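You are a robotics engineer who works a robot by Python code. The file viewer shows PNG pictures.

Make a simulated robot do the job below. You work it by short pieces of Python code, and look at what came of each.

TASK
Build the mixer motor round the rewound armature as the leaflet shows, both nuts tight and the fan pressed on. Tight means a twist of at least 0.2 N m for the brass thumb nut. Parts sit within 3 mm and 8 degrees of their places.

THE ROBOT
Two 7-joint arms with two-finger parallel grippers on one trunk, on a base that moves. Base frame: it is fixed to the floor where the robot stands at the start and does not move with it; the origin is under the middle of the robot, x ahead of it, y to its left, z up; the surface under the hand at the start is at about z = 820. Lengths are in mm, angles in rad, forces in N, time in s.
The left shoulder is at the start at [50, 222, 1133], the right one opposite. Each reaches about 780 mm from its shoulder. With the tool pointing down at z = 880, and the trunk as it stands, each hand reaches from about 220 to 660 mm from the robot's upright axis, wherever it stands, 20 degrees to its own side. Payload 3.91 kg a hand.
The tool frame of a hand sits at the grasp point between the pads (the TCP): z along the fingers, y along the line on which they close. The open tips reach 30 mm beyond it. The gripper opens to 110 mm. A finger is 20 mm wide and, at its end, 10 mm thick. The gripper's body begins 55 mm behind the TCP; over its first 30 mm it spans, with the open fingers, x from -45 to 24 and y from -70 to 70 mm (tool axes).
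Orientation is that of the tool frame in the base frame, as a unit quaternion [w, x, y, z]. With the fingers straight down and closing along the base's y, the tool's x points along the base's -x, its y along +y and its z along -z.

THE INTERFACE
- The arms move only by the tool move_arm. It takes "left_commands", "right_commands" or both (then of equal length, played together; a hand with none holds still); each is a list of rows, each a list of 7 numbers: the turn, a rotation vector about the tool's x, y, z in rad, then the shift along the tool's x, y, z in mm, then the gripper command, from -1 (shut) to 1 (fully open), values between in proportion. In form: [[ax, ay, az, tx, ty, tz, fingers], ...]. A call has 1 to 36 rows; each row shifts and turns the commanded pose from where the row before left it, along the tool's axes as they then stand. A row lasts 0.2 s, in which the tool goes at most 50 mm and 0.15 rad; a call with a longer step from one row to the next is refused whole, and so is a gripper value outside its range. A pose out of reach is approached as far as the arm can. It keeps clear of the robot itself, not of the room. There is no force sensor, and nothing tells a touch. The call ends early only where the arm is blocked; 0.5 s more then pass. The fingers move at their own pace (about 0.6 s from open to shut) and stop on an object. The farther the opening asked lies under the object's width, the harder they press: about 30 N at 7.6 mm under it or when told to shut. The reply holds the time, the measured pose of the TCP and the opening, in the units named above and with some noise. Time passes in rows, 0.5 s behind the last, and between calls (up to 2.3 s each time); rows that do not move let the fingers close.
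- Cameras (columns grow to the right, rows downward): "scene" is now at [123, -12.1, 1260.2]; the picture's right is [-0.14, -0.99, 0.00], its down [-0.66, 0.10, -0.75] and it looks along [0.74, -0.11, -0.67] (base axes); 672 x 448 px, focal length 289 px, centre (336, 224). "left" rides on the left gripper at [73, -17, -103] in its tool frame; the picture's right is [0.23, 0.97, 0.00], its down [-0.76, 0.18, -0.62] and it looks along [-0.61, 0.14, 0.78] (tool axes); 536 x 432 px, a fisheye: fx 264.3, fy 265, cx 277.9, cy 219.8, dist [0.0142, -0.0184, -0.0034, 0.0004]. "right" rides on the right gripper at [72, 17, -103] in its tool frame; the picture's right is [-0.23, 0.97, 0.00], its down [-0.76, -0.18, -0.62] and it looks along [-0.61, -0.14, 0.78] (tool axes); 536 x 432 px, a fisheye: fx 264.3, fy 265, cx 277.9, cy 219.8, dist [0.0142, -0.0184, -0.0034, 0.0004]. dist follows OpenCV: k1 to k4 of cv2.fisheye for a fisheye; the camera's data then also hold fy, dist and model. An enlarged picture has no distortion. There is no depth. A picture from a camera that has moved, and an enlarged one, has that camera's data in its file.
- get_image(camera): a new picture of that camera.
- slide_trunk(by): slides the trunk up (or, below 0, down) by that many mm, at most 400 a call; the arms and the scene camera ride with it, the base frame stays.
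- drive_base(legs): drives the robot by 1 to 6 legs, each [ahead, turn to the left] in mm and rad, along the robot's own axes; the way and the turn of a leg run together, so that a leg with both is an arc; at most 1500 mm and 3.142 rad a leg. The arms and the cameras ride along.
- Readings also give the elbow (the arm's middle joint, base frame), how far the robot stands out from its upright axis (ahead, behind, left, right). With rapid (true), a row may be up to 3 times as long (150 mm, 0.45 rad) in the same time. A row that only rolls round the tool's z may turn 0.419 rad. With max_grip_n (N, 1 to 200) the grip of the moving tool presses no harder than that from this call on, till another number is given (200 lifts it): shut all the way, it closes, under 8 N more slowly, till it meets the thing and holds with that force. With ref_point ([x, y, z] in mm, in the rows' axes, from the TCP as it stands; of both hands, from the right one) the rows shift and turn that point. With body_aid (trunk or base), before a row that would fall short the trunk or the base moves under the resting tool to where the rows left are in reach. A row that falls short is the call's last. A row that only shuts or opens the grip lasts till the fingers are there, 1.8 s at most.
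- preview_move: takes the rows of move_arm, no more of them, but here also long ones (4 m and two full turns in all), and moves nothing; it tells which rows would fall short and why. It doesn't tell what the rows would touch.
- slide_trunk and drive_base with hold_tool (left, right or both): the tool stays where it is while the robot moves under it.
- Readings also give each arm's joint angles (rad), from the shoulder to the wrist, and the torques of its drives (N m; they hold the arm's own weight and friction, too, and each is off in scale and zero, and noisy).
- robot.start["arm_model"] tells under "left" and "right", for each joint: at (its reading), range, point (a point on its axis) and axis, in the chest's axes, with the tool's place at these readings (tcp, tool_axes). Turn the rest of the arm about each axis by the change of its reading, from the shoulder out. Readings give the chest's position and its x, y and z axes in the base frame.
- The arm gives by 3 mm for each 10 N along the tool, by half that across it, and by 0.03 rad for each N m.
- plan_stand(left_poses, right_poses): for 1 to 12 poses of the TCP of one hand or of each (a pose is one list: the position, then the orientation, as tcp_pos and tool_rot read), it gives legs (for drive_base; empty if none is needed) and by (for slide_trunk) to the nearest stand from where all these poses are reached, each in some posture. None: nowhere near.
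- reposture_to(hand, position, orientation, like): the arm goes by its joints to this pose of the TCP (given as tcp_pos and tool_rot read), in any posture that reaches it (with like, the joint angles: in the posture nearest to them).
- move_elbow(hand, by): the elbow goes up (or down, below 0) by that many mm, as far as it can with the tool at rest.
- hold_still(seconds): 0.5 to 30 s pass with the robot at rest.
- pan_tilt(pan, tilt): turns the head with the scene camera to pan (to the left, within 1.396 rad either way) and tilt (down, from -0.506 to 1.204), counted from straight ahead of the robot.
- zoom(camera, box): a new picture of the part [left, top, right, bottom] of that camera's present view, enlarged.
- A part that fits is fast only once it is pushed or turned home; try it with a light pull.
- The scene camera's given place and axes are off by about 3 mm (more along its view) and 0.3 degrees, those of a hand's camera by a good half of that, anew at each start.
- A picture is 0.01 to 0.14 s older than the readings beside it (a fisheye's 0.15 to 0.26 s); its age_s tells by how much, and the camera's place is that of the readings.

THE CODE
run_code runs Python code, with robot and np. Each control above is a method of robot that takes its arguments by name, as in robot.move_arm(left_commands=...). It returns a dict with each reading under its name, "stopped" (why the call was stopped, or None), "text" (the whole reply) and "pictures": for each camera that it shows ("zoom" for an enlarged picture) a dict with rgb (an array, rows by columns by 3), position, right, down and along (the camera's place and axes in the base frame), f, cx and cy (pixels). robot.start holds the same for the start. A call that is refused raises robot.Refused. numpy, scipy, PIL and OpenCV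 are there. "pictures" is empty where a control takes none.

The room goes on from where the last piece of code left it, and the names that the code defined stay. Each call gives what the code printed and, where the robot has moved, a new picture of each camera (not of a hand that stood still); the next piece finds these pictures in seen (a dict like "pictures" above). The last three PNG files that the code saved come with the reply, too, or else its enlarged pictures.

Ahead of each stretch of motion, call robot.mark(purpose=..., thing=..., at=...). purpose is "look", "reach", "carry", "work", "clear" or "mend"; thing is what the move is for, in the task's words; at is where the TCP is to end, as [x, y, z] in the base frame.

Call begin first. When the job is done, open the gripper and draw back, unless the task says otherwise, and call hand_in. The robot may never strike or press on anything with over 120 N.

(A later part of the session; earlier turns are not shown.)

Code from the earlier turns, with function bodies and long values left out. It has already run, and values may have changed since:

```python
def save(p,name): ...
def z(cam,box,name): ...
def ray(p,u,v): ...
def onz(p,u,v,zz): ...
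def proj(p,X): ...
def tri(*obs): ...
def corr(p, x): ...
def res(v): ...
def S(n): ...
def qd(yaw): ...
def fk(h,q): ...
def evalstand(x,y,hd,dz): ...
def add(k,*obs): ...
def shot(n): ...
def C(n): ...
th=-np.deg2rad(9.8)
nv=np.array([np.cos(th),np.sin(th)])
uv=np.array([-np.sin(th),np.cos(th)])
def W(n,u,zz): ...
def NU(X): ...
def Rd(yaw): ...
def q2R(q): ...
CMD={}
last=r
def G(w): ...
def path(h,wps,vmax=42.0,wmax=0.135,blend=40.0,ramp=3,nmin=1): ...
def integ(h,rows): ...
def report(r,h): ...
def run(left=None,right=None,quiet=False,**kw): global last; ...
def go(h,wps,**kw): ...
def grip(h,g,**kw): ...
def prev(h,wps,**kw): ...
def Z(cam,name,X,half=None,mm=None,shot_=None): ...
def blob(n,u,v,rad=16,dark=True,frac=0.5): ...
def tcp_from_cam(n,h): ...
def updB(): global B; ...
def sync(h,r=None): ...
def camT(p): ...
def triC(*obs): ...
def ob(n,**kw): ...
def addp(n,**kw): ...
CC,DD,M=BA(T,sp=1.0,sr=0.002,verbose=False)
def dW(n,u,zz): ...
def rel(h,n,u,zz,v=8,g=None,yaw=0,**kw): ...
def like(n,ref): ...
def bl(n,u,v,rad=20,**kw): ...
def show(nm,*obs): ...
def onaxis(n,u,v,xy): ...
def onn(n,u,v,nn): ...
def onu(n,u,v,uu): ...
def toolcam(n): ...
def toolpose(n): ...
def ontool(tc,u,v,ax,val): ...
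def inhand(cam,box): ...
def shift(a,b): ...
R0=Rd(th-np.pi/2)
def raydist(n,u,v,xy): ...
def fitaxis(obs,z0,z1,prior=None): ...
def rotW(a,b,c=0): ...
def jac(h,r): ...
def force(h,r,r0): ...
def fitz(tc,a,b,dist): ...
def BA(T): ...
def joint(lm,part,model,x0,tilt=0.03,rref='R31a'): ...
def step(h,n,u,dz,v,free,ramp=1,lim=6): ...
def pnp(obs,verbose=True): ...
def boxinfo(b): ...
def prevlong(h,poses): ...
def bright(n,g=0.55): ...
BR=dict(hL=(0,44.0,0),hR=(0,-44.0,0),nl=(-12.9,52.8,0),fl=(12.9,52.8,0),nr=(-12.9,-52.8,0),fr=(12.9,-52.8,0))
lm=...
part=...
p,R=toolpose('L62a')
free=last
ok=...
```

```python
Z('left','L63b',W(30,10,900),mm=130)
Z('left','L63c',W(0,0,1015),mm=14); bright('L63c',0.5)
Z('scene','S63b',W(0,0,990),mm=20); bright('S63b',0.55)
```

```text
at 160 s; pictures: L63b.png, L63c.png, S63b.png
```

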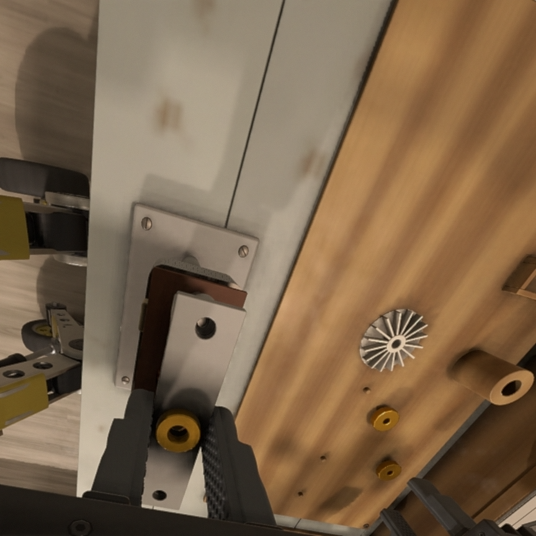

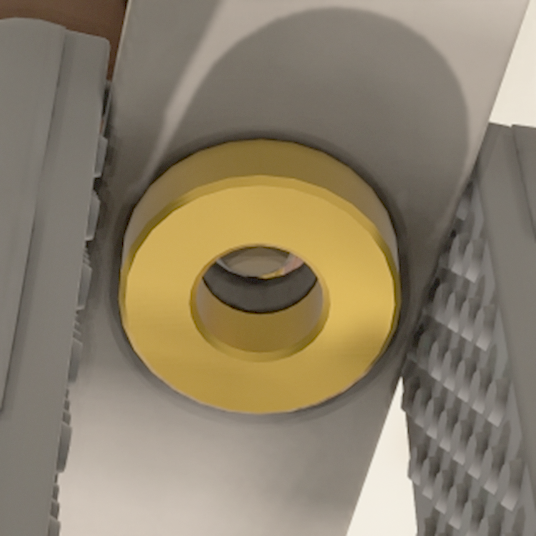

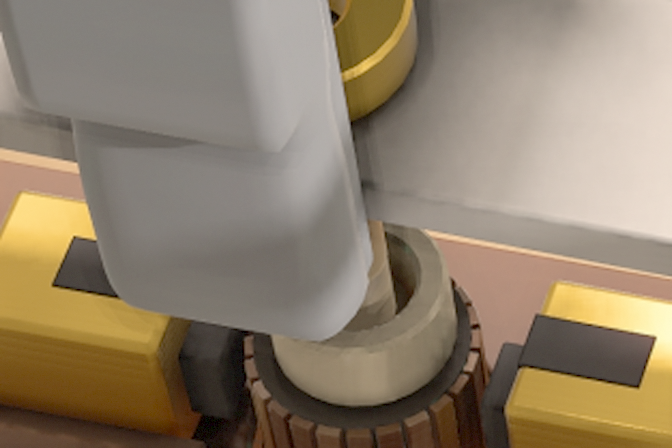

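```python
lm=ob('S63a',fan=(480,69))+ob('L63b',scr_nl=(147,223.5),scr_fl=(243.5,251.5),scr_nr=(126,381),nut1=(387,420),nut2=(390.5,472.5),fan=(396,344))
part=ob('L63a',hL=(320,107),hR=(227,442.5),nl=(258,38),fl=(401,73))+ob('S63a',hL=(106,122),hR=(546,204),nl=(38,162),nr=(578,263),fr=(607,164),fl=(90,69))
x=joint(lm,part,BR,[0,0,1013],rref=None)
print('bearing top centre',NU(onz(C('L63c'),260,302,x[2]+6)),'hole dia',np.linalg.norm(onz(C('L63c'),197,298,x[2]+5.5)-onz(C('L63c'),324,306,x[2]+5.5)))
print('shaft flat edge',[NU(onz(C('L63c'),*uv_,1009.6)) for uv_ in [(250,277),(220,262),(285,262)]])
print('commutator',NU(onz(C('S63b'),366,343,973.3)), 'shaft right edge',raydist('S63b',388,250,W(0,0,0)))
```

```text
part n,u,z [   0.01    0.18 1013.16] rot mrad [17.91 26.52  0.1 ] sd [ 0.3   0.21  0.36  3.83 10.53  2.84]
  worst [('L63a', 'nl', 2.9), ('L63a', 'hL', 1.8), ('S63a', 'nl', 1.2), ('S63a', 'hR', 1.1), ('L63b', 'scr_nr', 1.0)] {'L63': [3.7, -0.6, 0.3, 0.7, 0.5, 0.7], 'S63': [0.0, 0.0, -0.0, -0.0, 0.0, -0.1]}
bearing top centre [   0.13   -0.07 1019.16] hole dia 9.052160631825378
shaft flat edge [array([   0.28,   -3.92, 1009.6 ]), array([  -2.22,   -3.15, 1009.6 ]), array([   2.55,   -2.05, 1009.6 ])]
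commutator [ -0.43  -0.82 973.3 ] shaft right edge 4.056579323897871
at 160 s; pictures: none, as the robot has not moved
```

```python
c=CMD['left']['p']; R=rotW(-10,-10)*CMD['left']['R']
r=go('left',[(c+dW(0,0,4.5),None,None,3),(c+dW(-0.2,-1.2,4.5),R,None,1.5),(c+dW(-0.2,-1.2,-1),None,None,2)],ramp=0.8); F=force('left',r,free); print(F)
Z('left','L64c',W(0,0,1012),mm=14); bright('L64c',0.5)
Z('scene','S64a',W(0,0,995),mm=45)
```

```text
left t 161.6 pos [ 513.8   55.7 1029.3] nu [   1.46    0.3  1029.3 ] meas-cmd [ 1.91 -1.04 -2.2 ] rot mrad [-0.19  3.46 -3.13] w 25.7 
   q [1.861, 0.614, -1.553, 2.201, 1.864, -1.569, -0.075] tq [9.23, 0.07, 4.86, -1.44, -0.11, 0.07, 0.05] stopped None
[ 1.18 -2.43 -0.07  0.08]
at 162 s; pictures: scene, left, L64c.png, S64a.png
```

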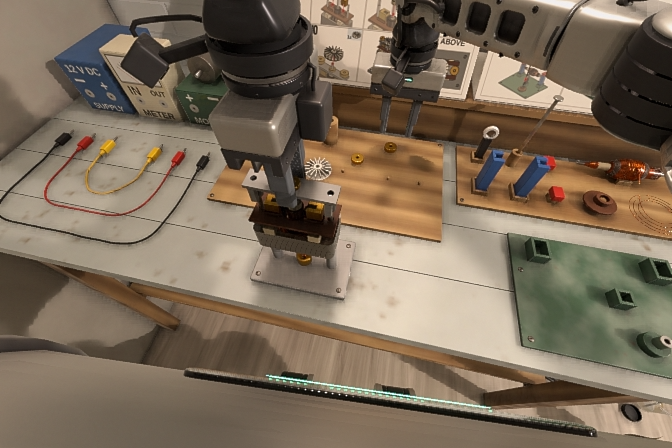

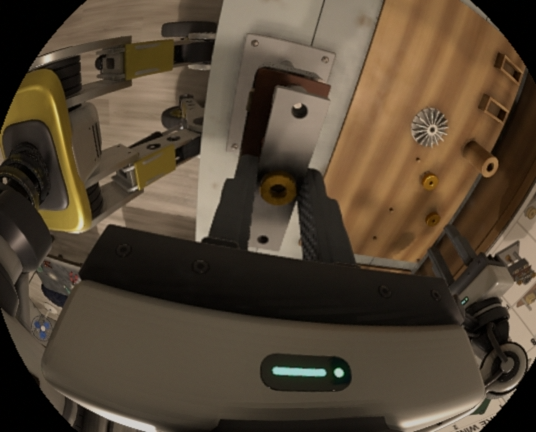

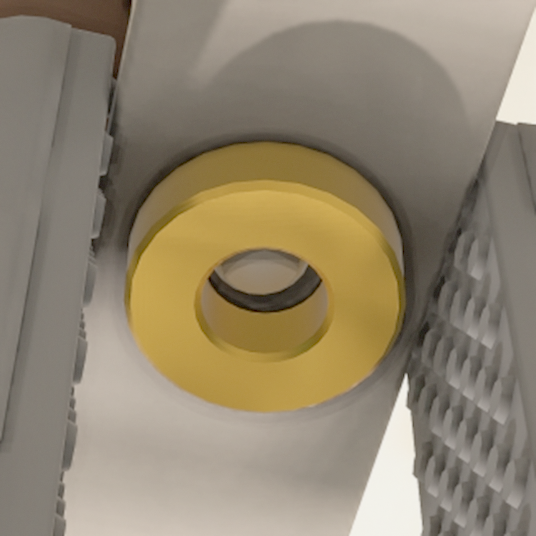

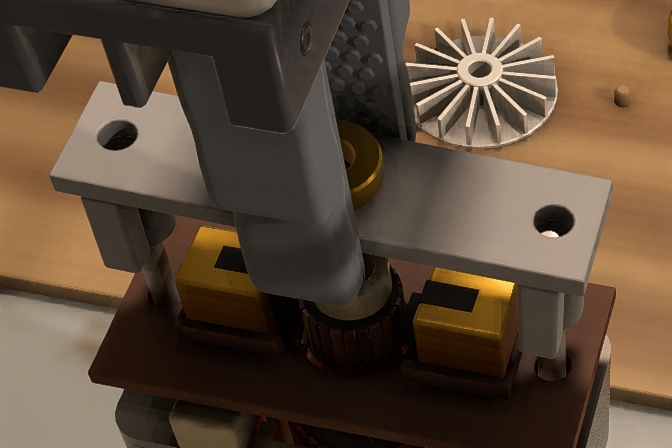

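```python
free=last
ok=step('left',0,0.4,-12,4,free,lim=6)
if ok: ok=step('left',0,0,-10.5,4,free,lim=3)
Z('left','L65a',W(0,0,990),mm=55)
Z('scene','S65a',W(0,-10,980),mm=45)
```

```text
tcp [  -0.15    0.22 1016.6 ] cmd z 1019.5 F [ 0.27 -0.92  0.47  0.07]
tcp [  -0.53    1.88 1008.3 ] cmd z 1009.0 F [ 2.45  0.91  1.53 -0.03]
at 164 s; pictures: scene, left, L65a.png, S65a.png
```

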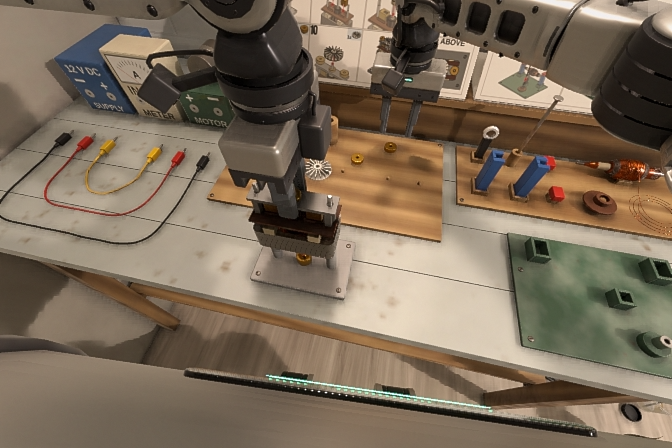

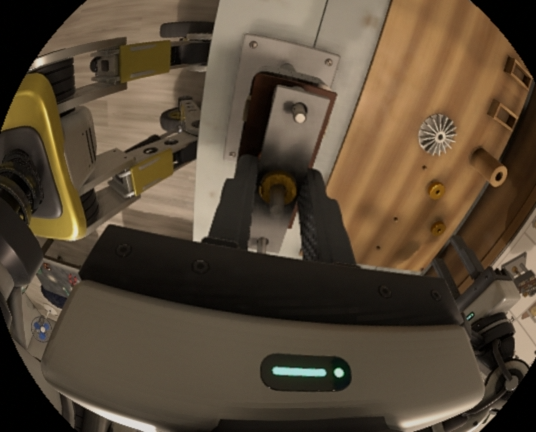

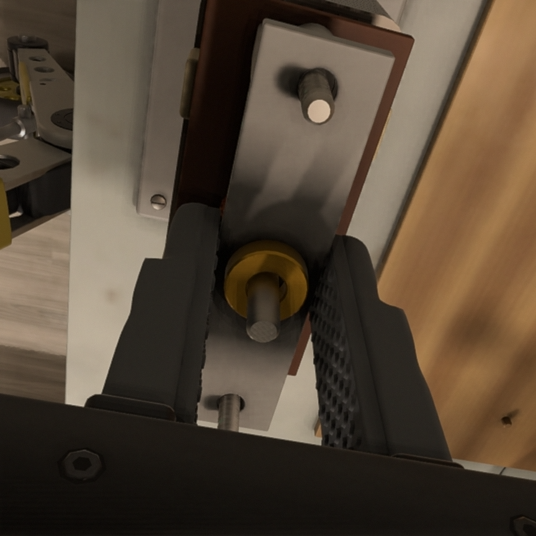

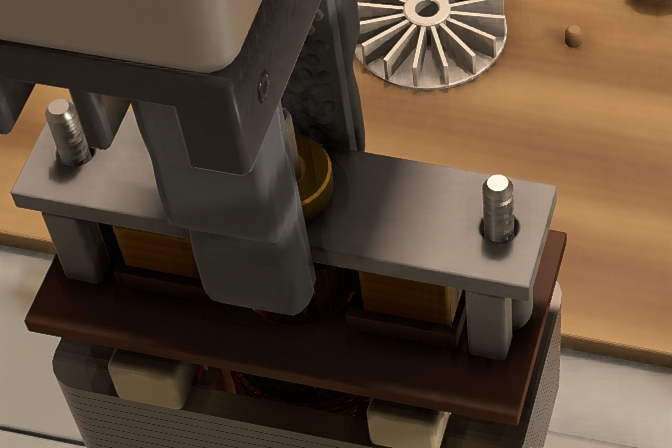

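```python
pnp(ob('S65a',studL=(58,106),studR=(497.5,183),fan=(427,9)))
print('bridge top',NU(onaxis('S65a',501,229,W(0,-44.4,0))),'leg foot',onn('S65a',488,358,-12.9))
Z('right','R65a',M['nut2'],mm=45)
Z('scene','S65b',M['nut2']+[-10,25,0],mm=50)
```

```text
S65 [ 0.03  0.1  -0.04  0.06  0.09  0.03] res [1.4 0.3 1.1]
bridge top [  0.02 -44.48 987.89] leg foot [-12.9  -44.39 961.07]
at 164 s; pictures: R65a.png, S65b.png
```

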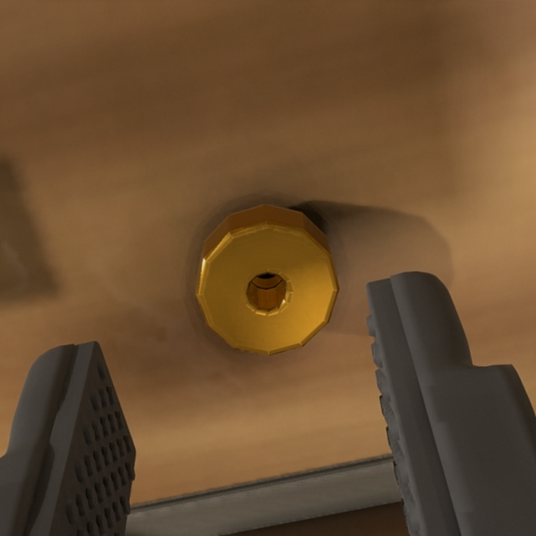

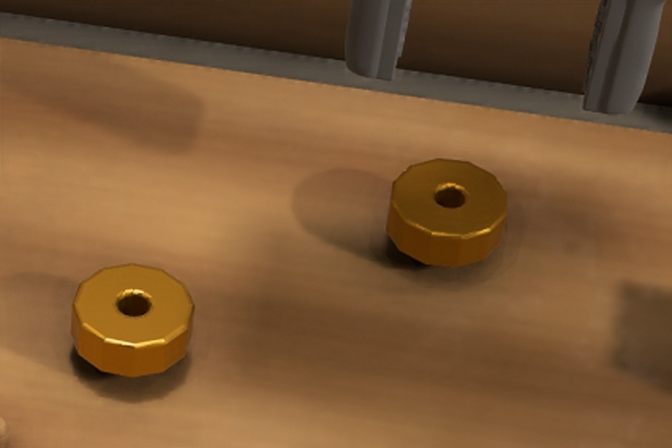

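```python
X=show('nut2',('R65a',269,293),('S65b',450,196)); print(NU(M['nut2']))
p,R=toolpose('R65a'); print('tcp',NU(p),'nut in tool',R.inv().apply(X-p))
print('dia',np.linalg.norm(onz(C('R65a'),197,292,841.7)-onz(C('R65a'),338,290,841.7)),'hole',np.linalg.norm(onz(C('R65a'),250,294,841.7)-onz(C('R65a'),288,292,841.7)))
print('side',onn('S65b',437,236,286-11.5),onn('S65b',433,268,286-11.5))
tc=toolcam('R65a'); print([ontool(tc,269,293,2,zz) for zz in (70,71,72,73)])
ok=step('left',0,0,-1.3,1.5,free,lim=3)
robot.mark(purpose='clear',thing='bearing bridge',at=[float(x) for x in W(205,140,1040)])
r=grip('left',G(40),quiet=True)
```

```text
nut2 nuz [ 287.06 -103.38  840.58] [0.46, 0.46]
[ 285.74 -103.56  841.73]
tcp [ 279.76 -106.72  912.51] nut in tool [-7.2   3.06 71.94]
dia 25.19294195704843 hole 6.801944091196785
side [ 274.5  -102.56  839.99] [ 274.5  -103.09  830.98]
[array([-6.28,  3.65, 70.  ]), array([-6.73,  3.58, 71.  ]), array([-7.17,  3.51, 72.  ]), array([-7.62,  3.44, 73.  ])]
tcp [   0.39    0.62 1008.8 ] cmd z 1007.7 F [ 2.34  0.93  4.48 -0.05]
at 165 s; pictures: scene, left
```

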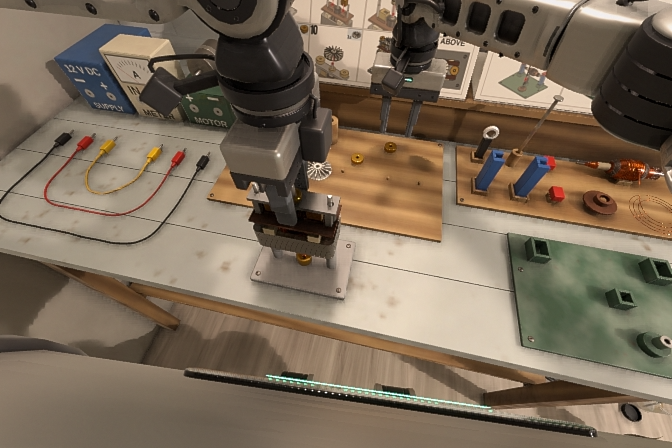

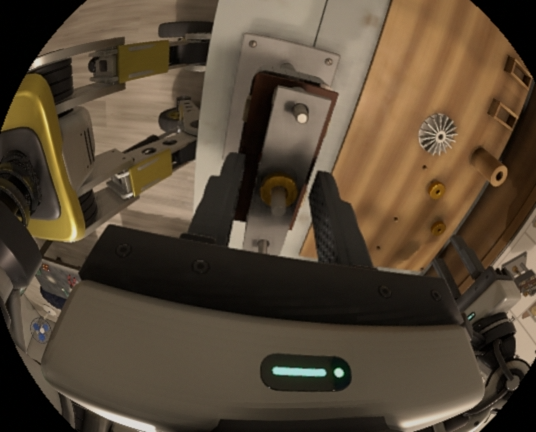

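```python
robot.mark(purpose='reach',thing='brass thumb nut',at=[float(x) for x in W(286.6,-103.5,862)])
c=CMD['left']['p']
L,pl=path('left',[(np.r_[c[:2],1062],R0,None,22),(W(205,140,1050),None,G(44),40)],ramp=2.5)
c=CMD['right']['p']; d=CMD['right']['R'].apply([-7.0,3.2,0])
Rr,pr=path('right',[(c+d+[0,0,-28],None,None,8),(c+d+[0,0,-50.5],None,G(35),7)],ramp=2.5)
free=last
r=run(left=L,right=Rr); print(force('right',r,free))
Z('right','R66a',M['nut2'],mm=32); bright('R66a',0.7)
Z('scene','S66a',W(0,0,985),mm=48)
Z('scene','S66b',M['nut2'],mm=40); bright('S66b',0.7)
```

```text
left t 168.1 pos [ 734.8  158.  1047.5] nu [ 201.83  138.72 1047.5 ] meas-cmd [-3.34 -0.72 -2.5 ] rot mrad [ 2.82 -0.24 -3.11] w 43.6 
   q [1.787, 0.628, -1.587, 1.349, 1.717, -1.719, -0.939] tq [12.88, -0.18, 5.15, -0.33, -0.17, 0.07, 0.12] stopped None
right t 168.1 pos [776.9 -93.5 860.2] nu [ 286.12 -101.94  860.2 ] meas-cmd [-1.14 -1.41 -1.3 ] rot mrad [ 0.17  1.99 -5.21] w 34.8 
   q [1.457, -0.017, -1.714, 0.63, -1.524, 1.396, -2.391] tq [23.63, 0.17, 5.05, 0.03, 0.15, -0.04, 0.08] stopped None
[-0.67 -0.57  0.69 -0.01]
at 168 s; pictures: scene, right, left, R66a.png, S66a.png, S66b.png
```

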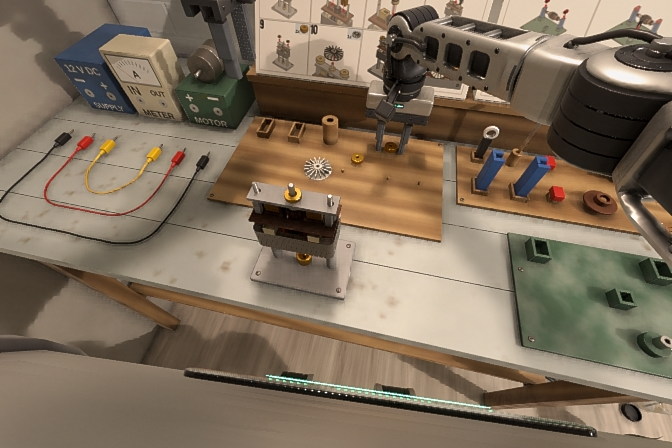

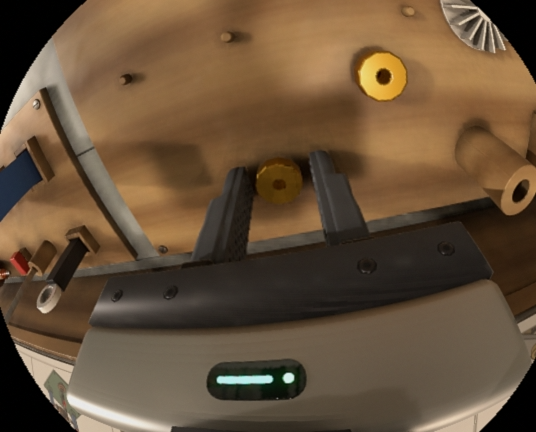

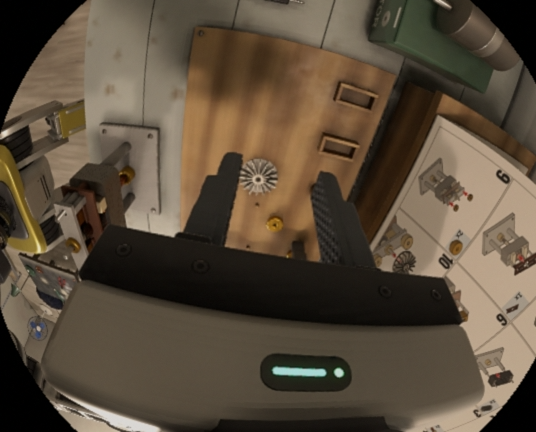

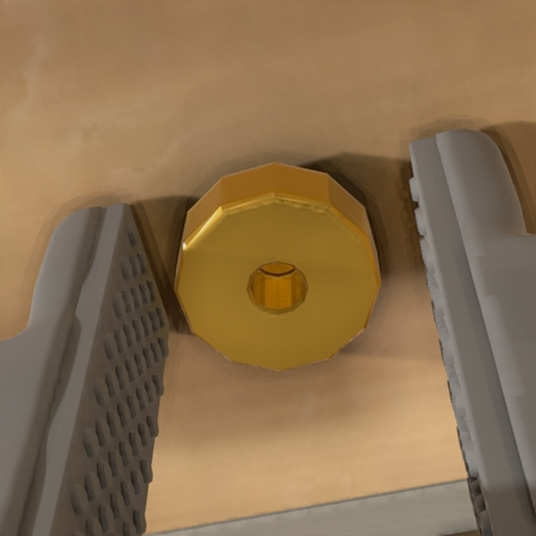

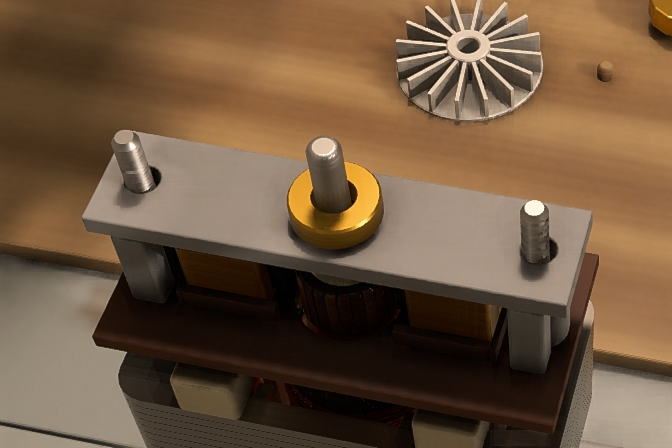

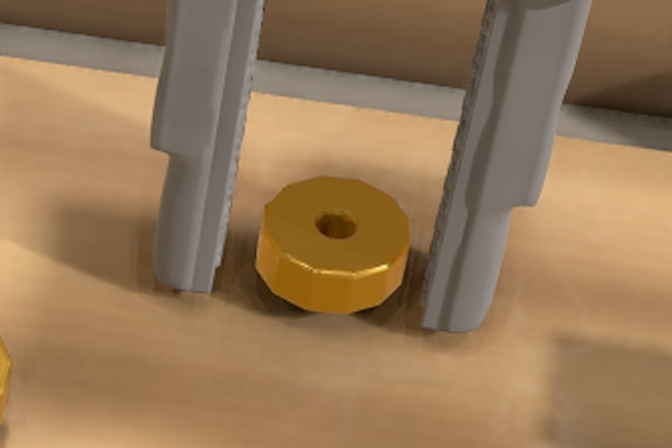

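```python
pnp(ob('S66a',studL=(123.5,137),studR=(534,208),fan=(468,45)))
print('bridge top',NU(onaxis('S66a',540,250,W(0,-44.7,0))),'shaft',NU(onz(C('S66a'),323,146,1009.6)))
tc=toolcam('R66a')
for zz in (19,20,21,22): print(ontool(tc,278,287,2,zz),np.linalg.norm(ontool(tc,175,285,2,zz)-ontool(tc,382,283,2,zz)))
X=show('nut',('R66a',278,287),('S66b',335,224)); a=show('tipL',('R66a',410,141),('S66b',211,291)); b=show('tipR',('R66a',129,204),('S66b',421,326))
print(NU((a+b)/2),NU(X))
print([ontool(tc,*uv_,2,30) for uv_ in [(410,141),(129,204),(171,330)]])
```

```text
S66 [-0.1   0.12  0.    0.06  0.09  0.03] res [0.4 0.3 0.2]
bridge top [  0.09 -45.06 988.3 ] shaft [   0.22   -0.41 1009.6 ]
[ 0.06 -0.36 19.  ] 25.34301578603908
[-0.53 -0.48 20.  ] 25.553307468244416
[-1.11 -0.61 21.  ] 25.76359915044976
[-1.69 -0.74 22.  ] 25.9738908326551
nut nuz [ 289.05 -103.34  838.61] [0.28, 0.28]
tipL nuz [277.24 -84.12 830.24] [0.63, 0.63]
tipR nuz [ 278.5  -120.97  828.24] [0.44, 0.44]
[ 277.87 -102.54  829.24] [ 289.05 -103.34  838.61]
[array([10.13, 18.58, 30.  ]), array([  9.81, -17.53,  30.  ]), array([ -9.68, -17.65,  30.  ])]
at 168 s; pictures: none, as the robot has not moved
```

```python
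r=grip('right',-1,max_grip_n=200)
YS=1.15
if 21<r['right_width']<26:
    robot.mark(purpose='carry',thing='brass thumb nut',at=[float(x) for x in W(0,-44,1030)])
    c=CMD['right']['p']
    wps=[(c+dW(0,0,22),None,None,12),(W(250,-98,950),Rd(th+0.1),None,35),(W(35,-52,1058),Rd(YS),None,45),(W(0,-44,1049),None,None,18)]
    pts=prev('right',wps,ramp=2.5); print(np.array([NU(p) for p in pts])[-7:])
    rows,_=path('right',wps,ramp=2.5)
    print(robot.preview_move(right_commands=rows+[[0,0,0,0,0,18,-1]]+[[0,0,0.4,0,0,0,-1]]*14)['text'])
```

```text
right t 168.7 pos [776.9 -93.5 860.2] nu [ 286.12 -101.94  860.2 ] meas-cmd [-1.14 -1.41 -1.3 ] rot mrad [ 0.17  1.99 -5.21] w 24.6 
   q [1.457, -0.017, -1.714, 0.63, -1.524, 1.396, -2.391] tq [22.93, 0.04, 5.14, 0.1, 0.12, -0.04, 0.08] stopped None
18 rows every row is in reach
[[  95.94  -65.04 1027.39]
 [  72.68  -60.06 1039.07]
 [  50.03  -55.19 1049.31]
 [  29.77  -50.75 1053.74]
 [  13.12  -47.   1052.37]
 [   3.38  -44.77 1049.87]
 [   0.    -44.   1049.  ]]
every row is in reach
at 169 s; pictures: scene, right
```

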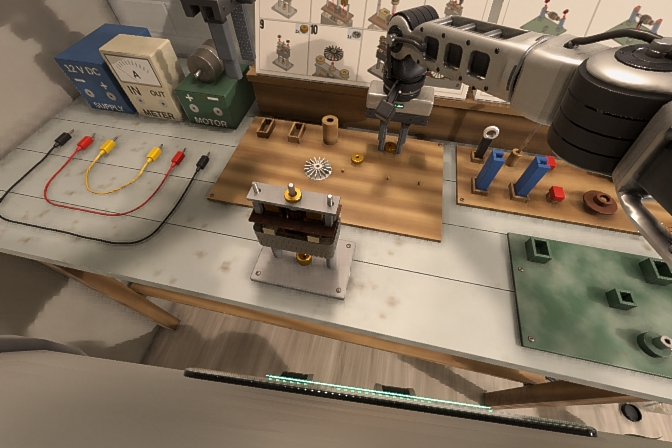

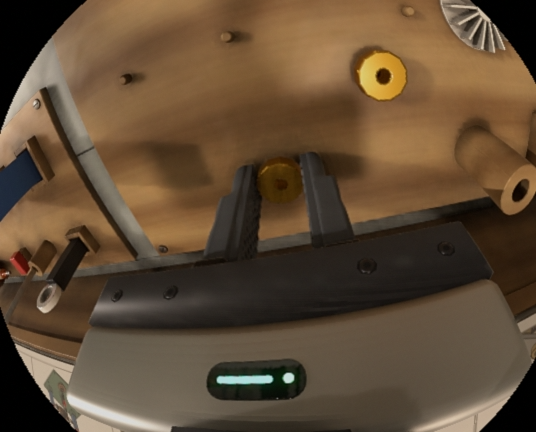

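```python
r=go('right',wps,ramp=2.5)
Z('right','R67a',W(0,-35,1000),mm=55); bright('R67a',0.75)
Z('scene','S67a',W(0,-35,1005),mm=32); bright('S67a',0.75)
z('left',[25,205,95,285],'L67a')['shot']='L67'
```

```text
right t 172.6 pos [ 503.9   13.9 1048.1] nu [  -1.18  -42.58 1048.1 ] meas-cmd [-0.92  1.6  -0.9 ] rot mrad [-2.18  3.36 -6.72] w 24.6 
   q [1.81, 0.129, -1.442, 1.862, -1.293, 1.655, -2.602] tq [15.41, 1.17, 7.79, -0.6, 0.07, -0.11, 0.1] stopped None
at 173 s; pictures: scene, right, R67a.png, S67a.png, L67a.png
```

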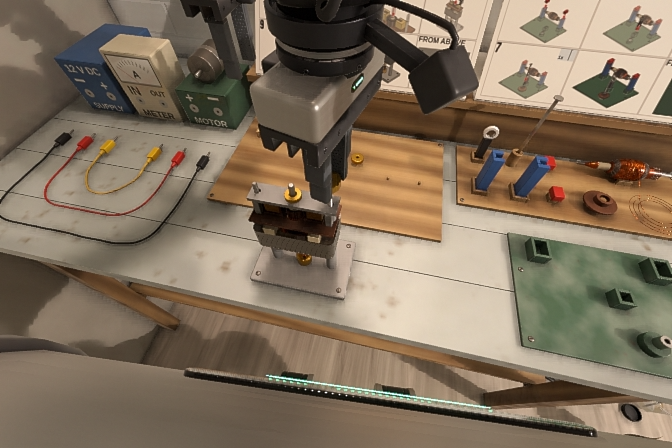

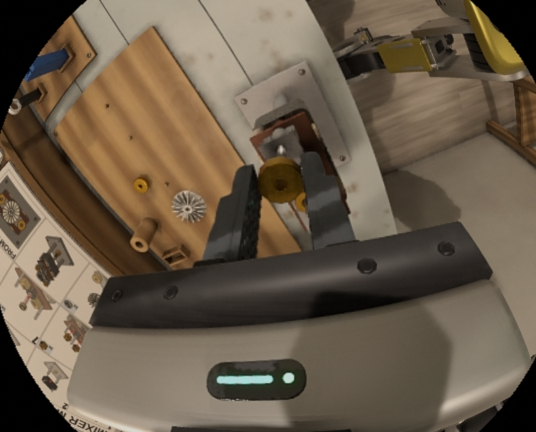

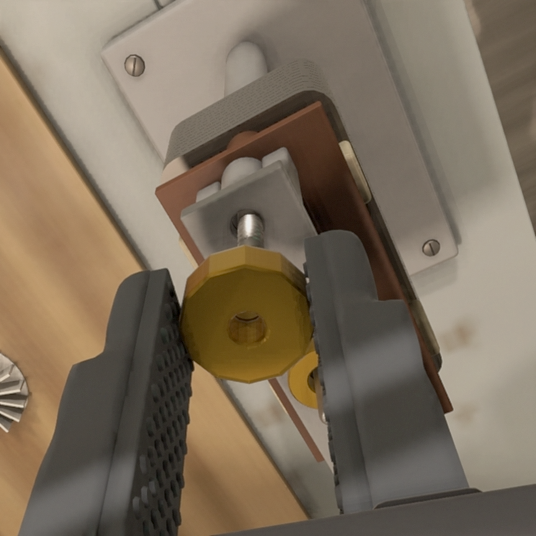

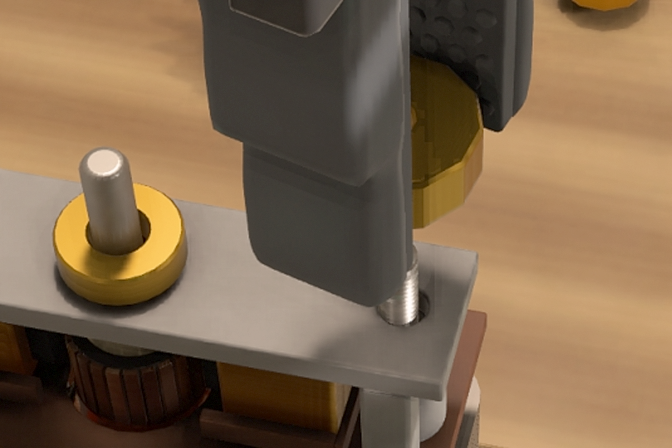

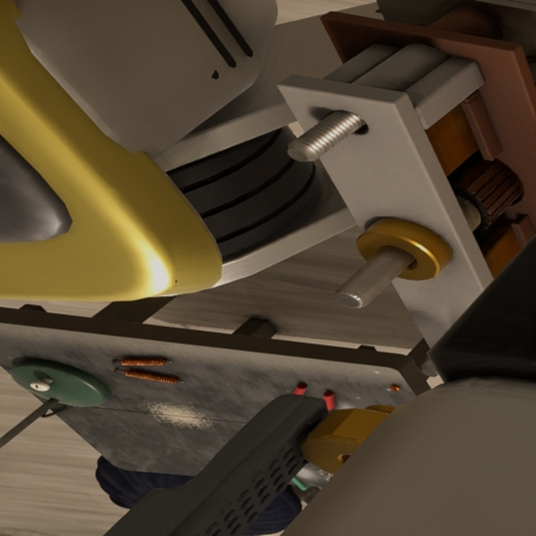

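```python
for k,uv_ in dict(b_nl=(82,216),b_fl=(134,133),b_fr=(592,212),b_nr=(567,305)).items(): M[k]=onz(C('S66a'),*uv_,987.9); print(k,NU(M[k]))
M['shaft']=W(0.2,-0.4,1009.6)
pnp(ob('R67a',scr_fr=(134.5,65),scr_nl=(430.5,248),b_fr=(181,216),b_nr=(279,163)))
pnp(ob('S67a',shaft=(103.5,162),b_fr=(479,253),b_nr=(445,390)))
pnp(ob('L67a',studL=(296,153),shaft=(349,300),b_nl=(278,83),b_fl=(392,101)))
X=show('nut',('R67a',247,330),('S67a',394,118))
p,R=toolpose('R67a'); print('tcp',NU(p),R.inv().apply(X-p),(R*Rd(YS).inv()).as_rotvec()*1000)
tc=toolcam('R67a'); print([ontool(tc,247,330,2,zz) for zz in (19,20,21)])
print(raydist('S67a',483,140,X),raydist('L67a',300,449,X),raydist('R67a',250,228,W(0,-44,0)),raydist('S67a',419,290,W(0,-44,0)))
```

```text
b_nl [-12.1   52.12 987.9 ]
b_fl [ 12.5  50.  987.9]
b_fr [ 12.8  -53.48 987.9 ]
b_nr [-12.23 -53.61 987.9 ]
R67 [-2.9  -1.29 -1.88 -0.96  1.46  0.03] res [0.9 0.4 0.9 0.7]
S67 [ 0.1  -0.11 -0.01 -0.09 -0.09  0.04] res [1.  1.3 6.3]
L67 [ 1.02 -0.1  -0.59 -0.55  0.82  0.74] res [0.5 1.6 1.5 7. ]
nut nuz [   1.8   -42.58 1028.69] [1.22, 1.22]
tcp [   1.56  -44.02 1052.19] [-1.47  0.13 23.5 ] [-0.91  0.46 -5.4 ]
[array([-0.24,  0.4 , 19.  ]), array([-0.83,  0.28, 20.  ]), array([-1.41,  0.15, 21.  ])]
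12.982915107228745 11.279296024198572 -0.06713974614594775 2.974288883195449
at 173 s; pictures: none, as the robot has not moved
```

```python
def lateral(obs,ax):
    """obs: (picture,u,v,signed radius) edges or centres of an upright round thing; returns its offset (n,u) from the axis ax"""
    A=[];b=[]
    for n,u,v,rad in obs:
        o,d=ray(C(n),u,v); e=d[:2]/np.linalg.norm(d[:2]); left=np.array([-e[1],e[0]])
        A.append([left@nv,left@uv]); b.append(-raydist(n,u,v,ax)+rad)
    A=np.array(A);b=np.array(b); x=np.linalg.lstsq(A,b,rcond=None)[0]; print('offset n,u',x,'res',A@x-b); return x
axR=W(0.1,-44.05,0)
x=lateral([('R67a',247,330,0),('S67a',483,140,12.5),('L67a',300,449,12.5)],axR)
x=lateral([('R67a',247,330,0),('S67a',483,140,12.5)],axR)
print(NU(onaxis('R67a',247,330,axR+dW(*x,0))),NU(onaxis('S67a',394,118,axR+dW(*x,0))))
```

```text
offset n,u [1.98 0.87] res [-0.53 -0.15 -0.64]
offset n,u [1.41 0.92] res [0. 0.]
[   1.51  -43.13 1032.11] [   1.6   -43.46 1027.77]
at 173 s; pictures: none, as the robot has not moved
```

```python
r=rel('right',-1.5,-0.9,-10,v=4)
Z('right','R68a',W(0,-35,1000),mm=55); bright('R68a',0.75)
Z('scene','S68a',W(0,-35,1005),mm=32); bright('S68a',0.75)
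z('left',[25,205,95,285],'L68a')['shot']='L68'
```

```text
right t 173.9 pos [ 504.1   11.6 1039.2] nu [  -0.59  -44.81 1039.2 ] meas-cmd [ 0.91 -0.07  0.2 ] rot mrad [-2.18  3.36 -6.72] w 24.6 
   q [1.792, 0.136, -1.456, 1.878, -1.312, 1.641, -2.597] tq [15.47, 1.39, 7.84, -0.49, 0.1, -0.13, 0.05] stopped None
at 174 s; pictures: scene, right, R68a.png, S68a.png, L68a.png
```

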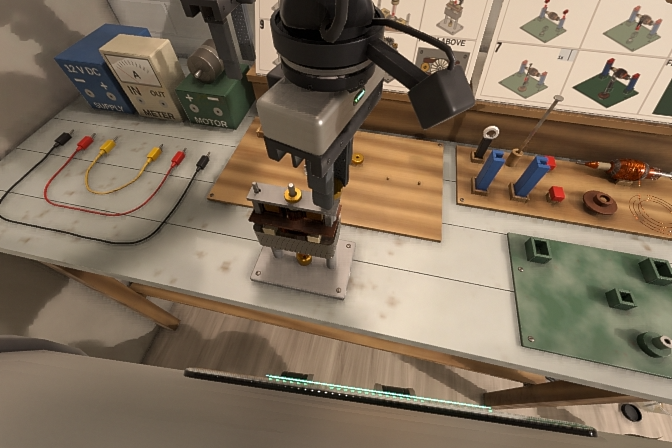

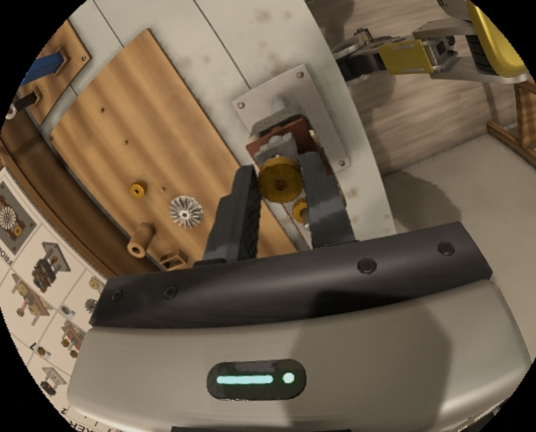

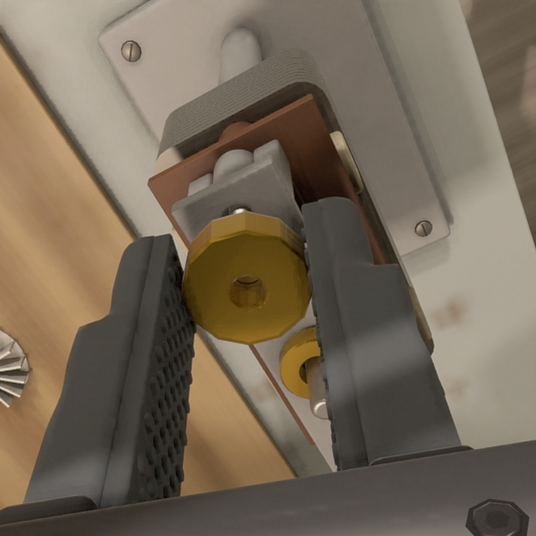

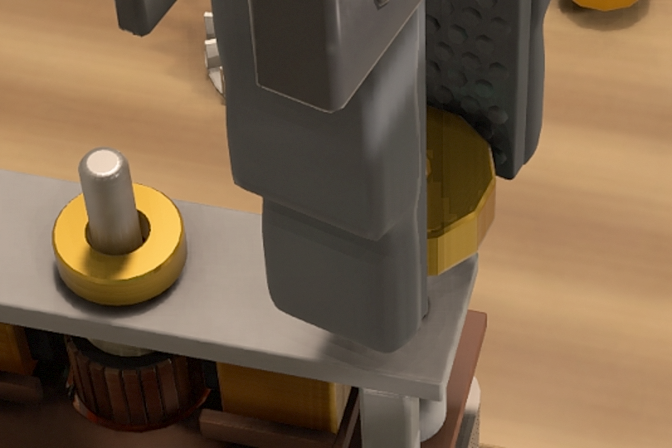

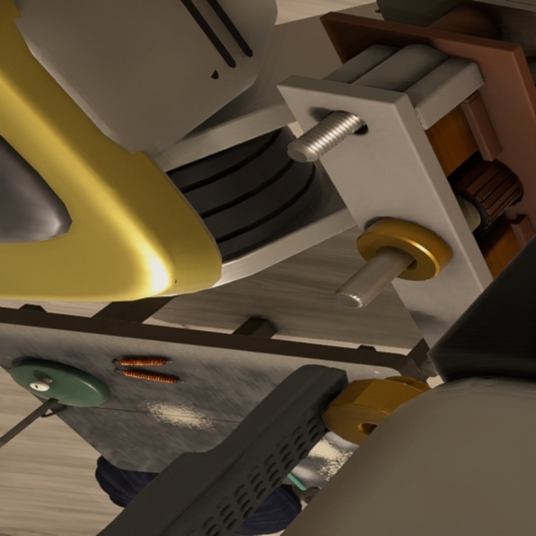

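```python
pnp(ob('R68a',scr_fr=(130.5,50),scr_nl=(423,229),b_fr=(172,212),b_nr=(274,157),shaft=(321,411)))
pnp(ob('S68a',shaft=(102.5,162),b_fr=(479,253)))
pnp(ob('L68a',studL=(296,153),shaft=(349,300),b_nl=(278,83)))
x=lateral([('R68a',248,293,0),('S68a',496,185,12.5),('L68a',322,417,12.5),('L68a',369,427,0)],axR)
x=lateral([('R68a',248,293,0),('S68a',496,185,12.5)],axR)
show('top',('R68a',248,293),('S68a',407,165),('L68a',369,427))
print(raydist('R68a',238,211,axR))
```

```text
R68 [-2.77  1.18 -3.11  0.55  1.26  0.85] res [0.4 0.2 2.  4.  3.8]
S68 [-0.05 -0.06  0.01 -0.04  0.03  0.02] res [0.7 1. ]
L68 [ 1.53 -0.04 -1.43 -0.49  0.46  0.58] res [0.8 1.  1.2]
offset n,u [-2.7  -1.98] res [ 0.2   0.   -1.02  1.23]
offset n,u [-2.45 -1.94] res [-0.  0.]
top nuz [  -1.73  -44.7  1021.49] [0.58, 1.42, 1.27]
0.671633769061124
at 174 s; pictures: none, as the robot has not moved
```

```python
r=rel('right',1.7,1.3,-3,v=2.5)
Z('right','R69a',W(0,-35,1000),mm=55); bright('R69a',0.75)
Z('scene','S69a',W(0,-35,1005),mm=32); bright('S69a',0.75)
z('left',[25,205,95,285],'L69a')['shot']='L69'
```

```text
right t 174.8 pos [ 504.6   12.8 1036.9] nu [  -0.3   -43.54 1036.9 ] meas-cmd [-0.48  0.14  0.9 ] rot mrad [-0.5   4.44 -6.72] w 24.6 
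   q [1.787, 0.133, -1.463, 1.874, -1.321, 1.637, -2.601] tq [15.62, 1.33, 7.84, -0.4, 0.08, -0.11, 0.08] stopped None
at 175 s; pictures: scene, right, R69a.png, S69a.png, L69a.png
```

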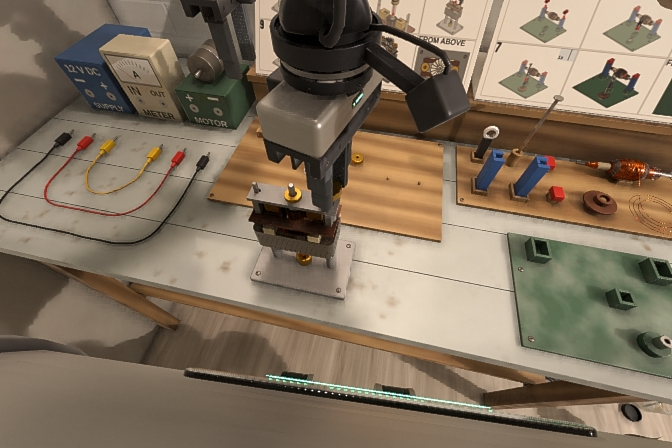

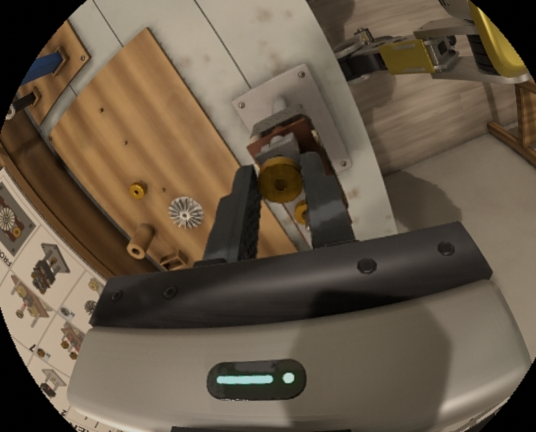

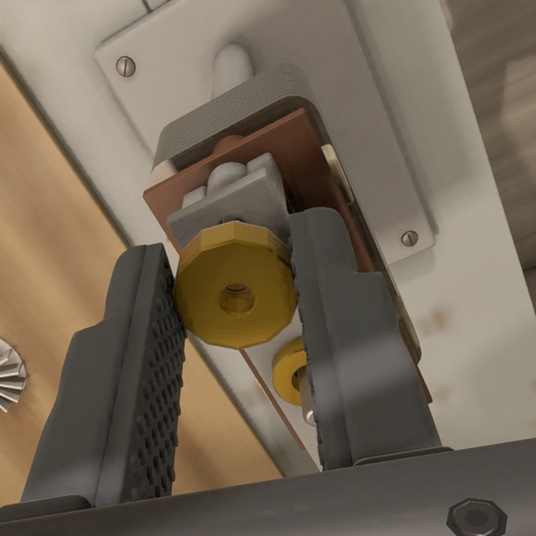

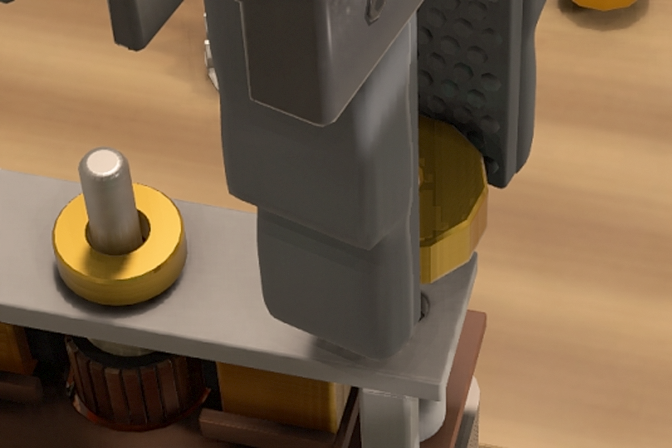

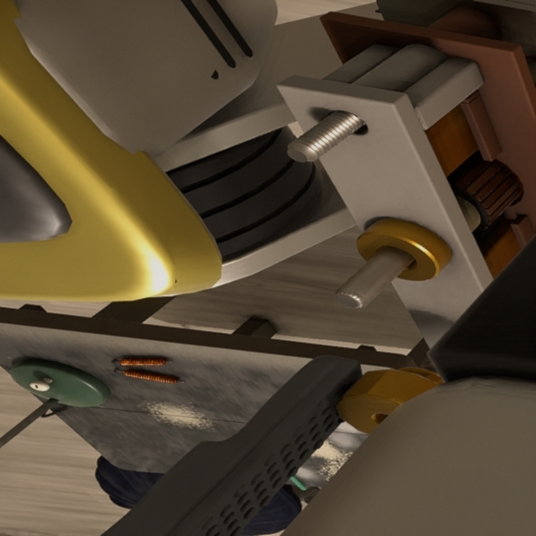

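```python
free=last
c=CMD['right']['p']
r=go('right',[(c+dW(0.9,0.3,-1),None,None,1.2),(c+dW(0.9,0.3,-6),None,None,2)],ramp=1); print(force('right',r,free))
Z('right','R70a',W(0,-35,1000),mm=55); bright('R70a',0.75)
Z('scene','S70a',W(0,-35,1005),mm=32); bright('S70a',0.75)
z('right',[255,155,305,205],'R70b')['shot']='R70'; bright('R70b',0.6)
```

```text
right t 176.0 pos [ 505.6   13.2 1031.4] nu [   0.62  -42.98 1031.4 ] meas-cmd [-0.42  0.4   1.4 ] rot mrad [-0.5   4.44 -6.72] w 24.6 
   q [1.777, 0.131, -1.471, 1.876, -1.332, 1.628, -2.599] tq [15.68, 0.95, 7.93, -0.5, 0.08, -0.1, 0.11] stopped None
[ 0.18 -1.3  -0.36  0.03]
at 176 s; pictures: scene, right, R70a.png, S70a.png, R70b.png
```

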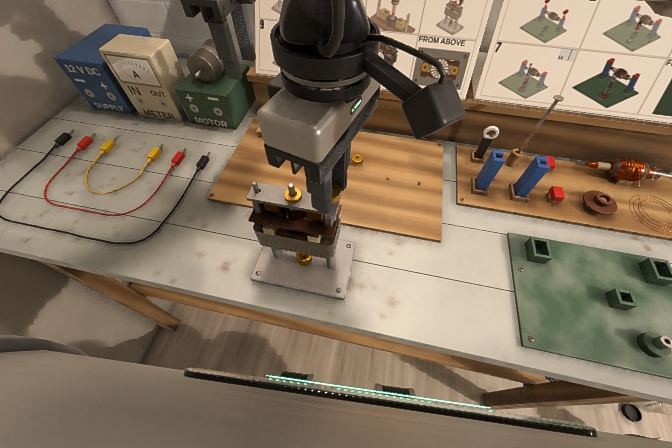

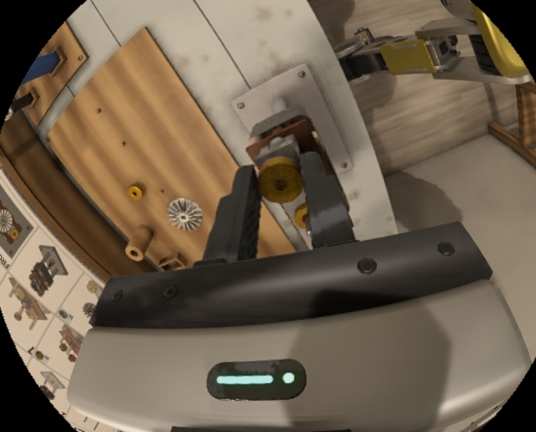

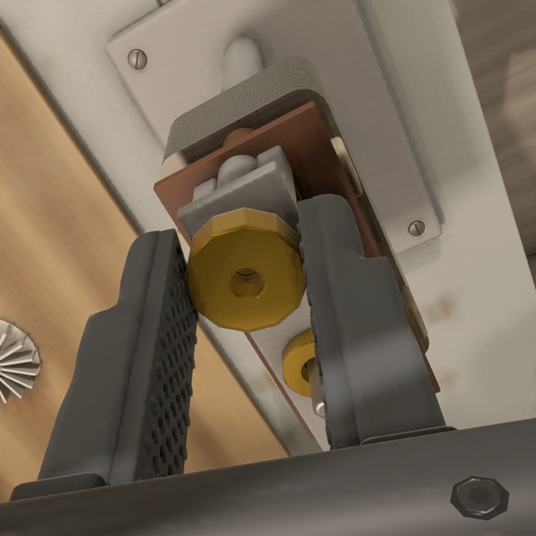

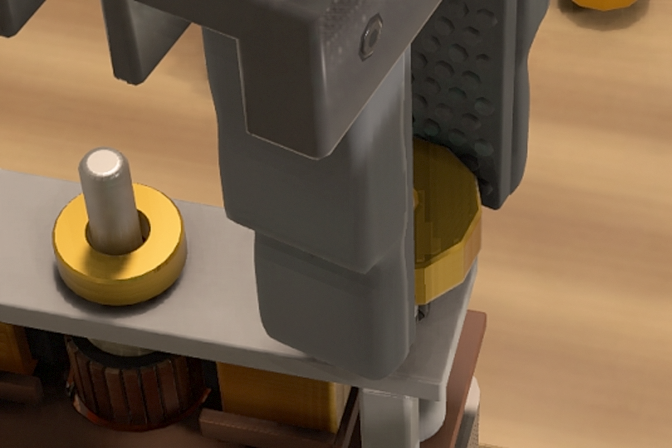

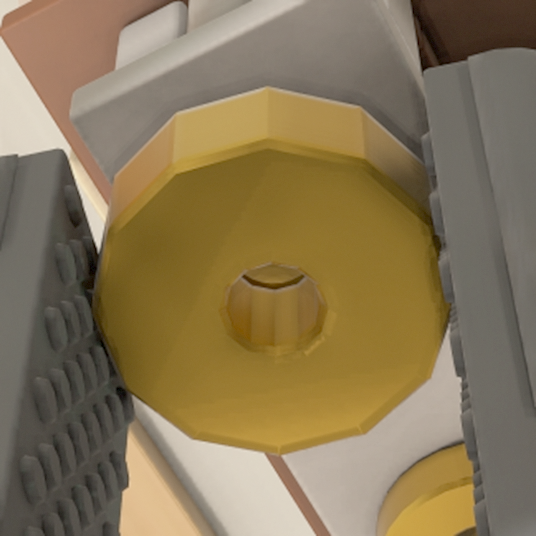

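```python
for dz in (-3,-3,-3):
    if not step('right',0,0,dz,2.5,free,lim=3): break
Z('right','R71a',W(0,-35,1000),mm=55); bright('R71a',0.75)
Z('scene','S71a',W(0,-35,1005),mm=32); bright('S71a',0.75)
z('right',[255,155,305,205],'R71b')['shot']='R71'; bright('R71b',0.6)
```

```text
tcp [   1.08  -43.3  1028.9 ] cmd z 1027.0 F [-0.47 -0.22  0.63 -0.01]
tcp [   0.99  -42.81 1024.  ] cmd z 1024.0 F [-0.51 -1.6  -1.97  0.01]
tcp [   1.01  -42.91 1024.  ] cmd z 1021.0 F [-1.45 -2.46  9.2   0.03]
at 178 s; pictures: scene, right, R71a.png, S71a.png, R71b.png
```

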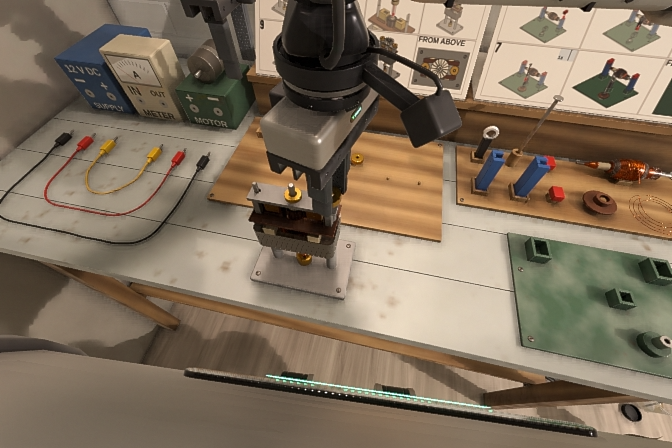

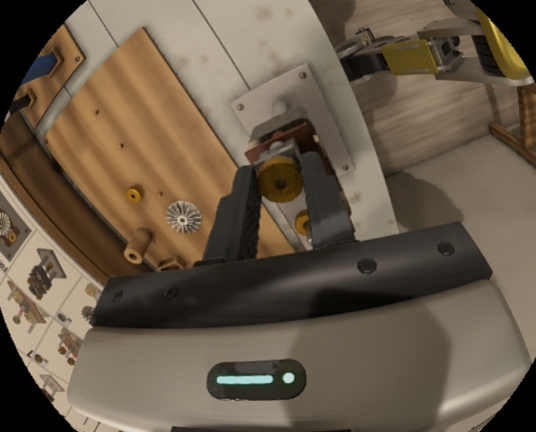

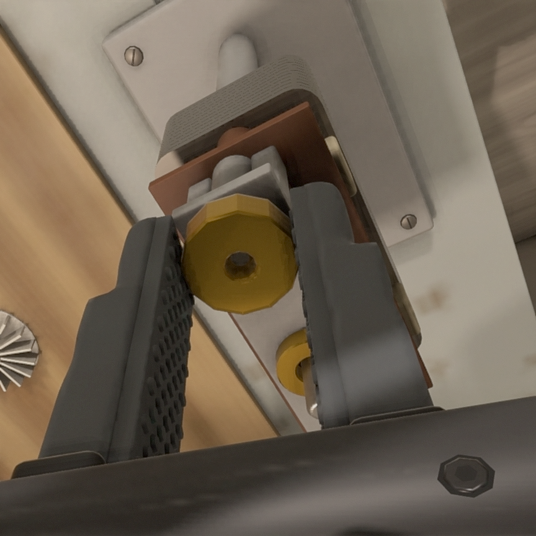

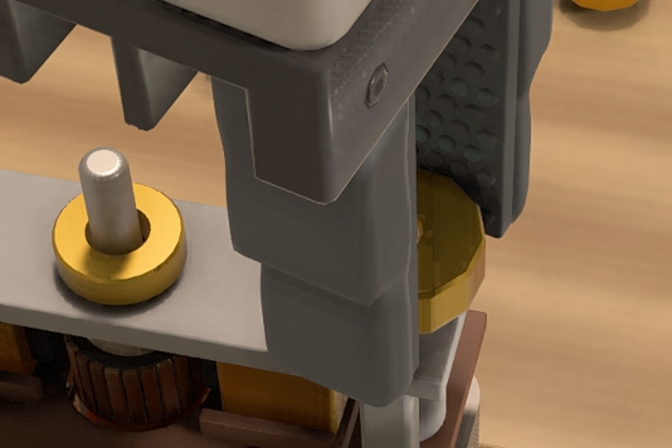

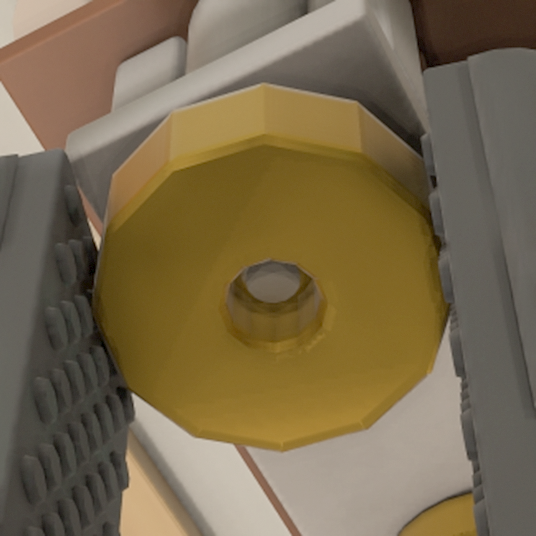

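```python
def rollrows(a,g,vmax=0.4):
    n=max(2,int(np.ceil(abs(a)/vmax+1.0))); w=np.ones(n)
    if n>=4: w[0]=w[-1]=0.5
    w=w/w.sum()*a
    assert np.abs(w).max()<=0.415
    return [[0,0,float(x),0,0,0,g] for x in w]
def yawof(R): 
    x=R.apply([1,0,0]); return np.arctan2(-x[1],-x[0])
robot.mark(purpose='work',thing='brass thumb nut',at=[float(x) for x in W(0,-44,1020)])
r=run(right=rollrows(2.9,-1)); print(force('right',r,free))
Z('scene','S72a',W(0,-35,1005),mm=32); bright('S72a',0.75)
z('right',[255,155,305,205],'R72b')['shot']='R72'; bright('R72b',0.6)
```

```text
right t 180.6 pos [ 506.    12.7 1024.4] nu [   1.1  -43.4 1024.4] meas-cmd [-0.02 -0.1   3.4 ] rot mrad [ 3.07  2.56 -0.58] w 24.6 
   q [2.033, 0.124, -1.726, 1.885, -1.15, 1.347, 0.211] tq [13.52, 1.34, 5.51, -0.88, 0.02, -0.39, 0.15] stopped None
[-3.92 -1.46  7.41  0.07]
at 181 s; pictures: scene, right, S72a.png, R72b.png
```

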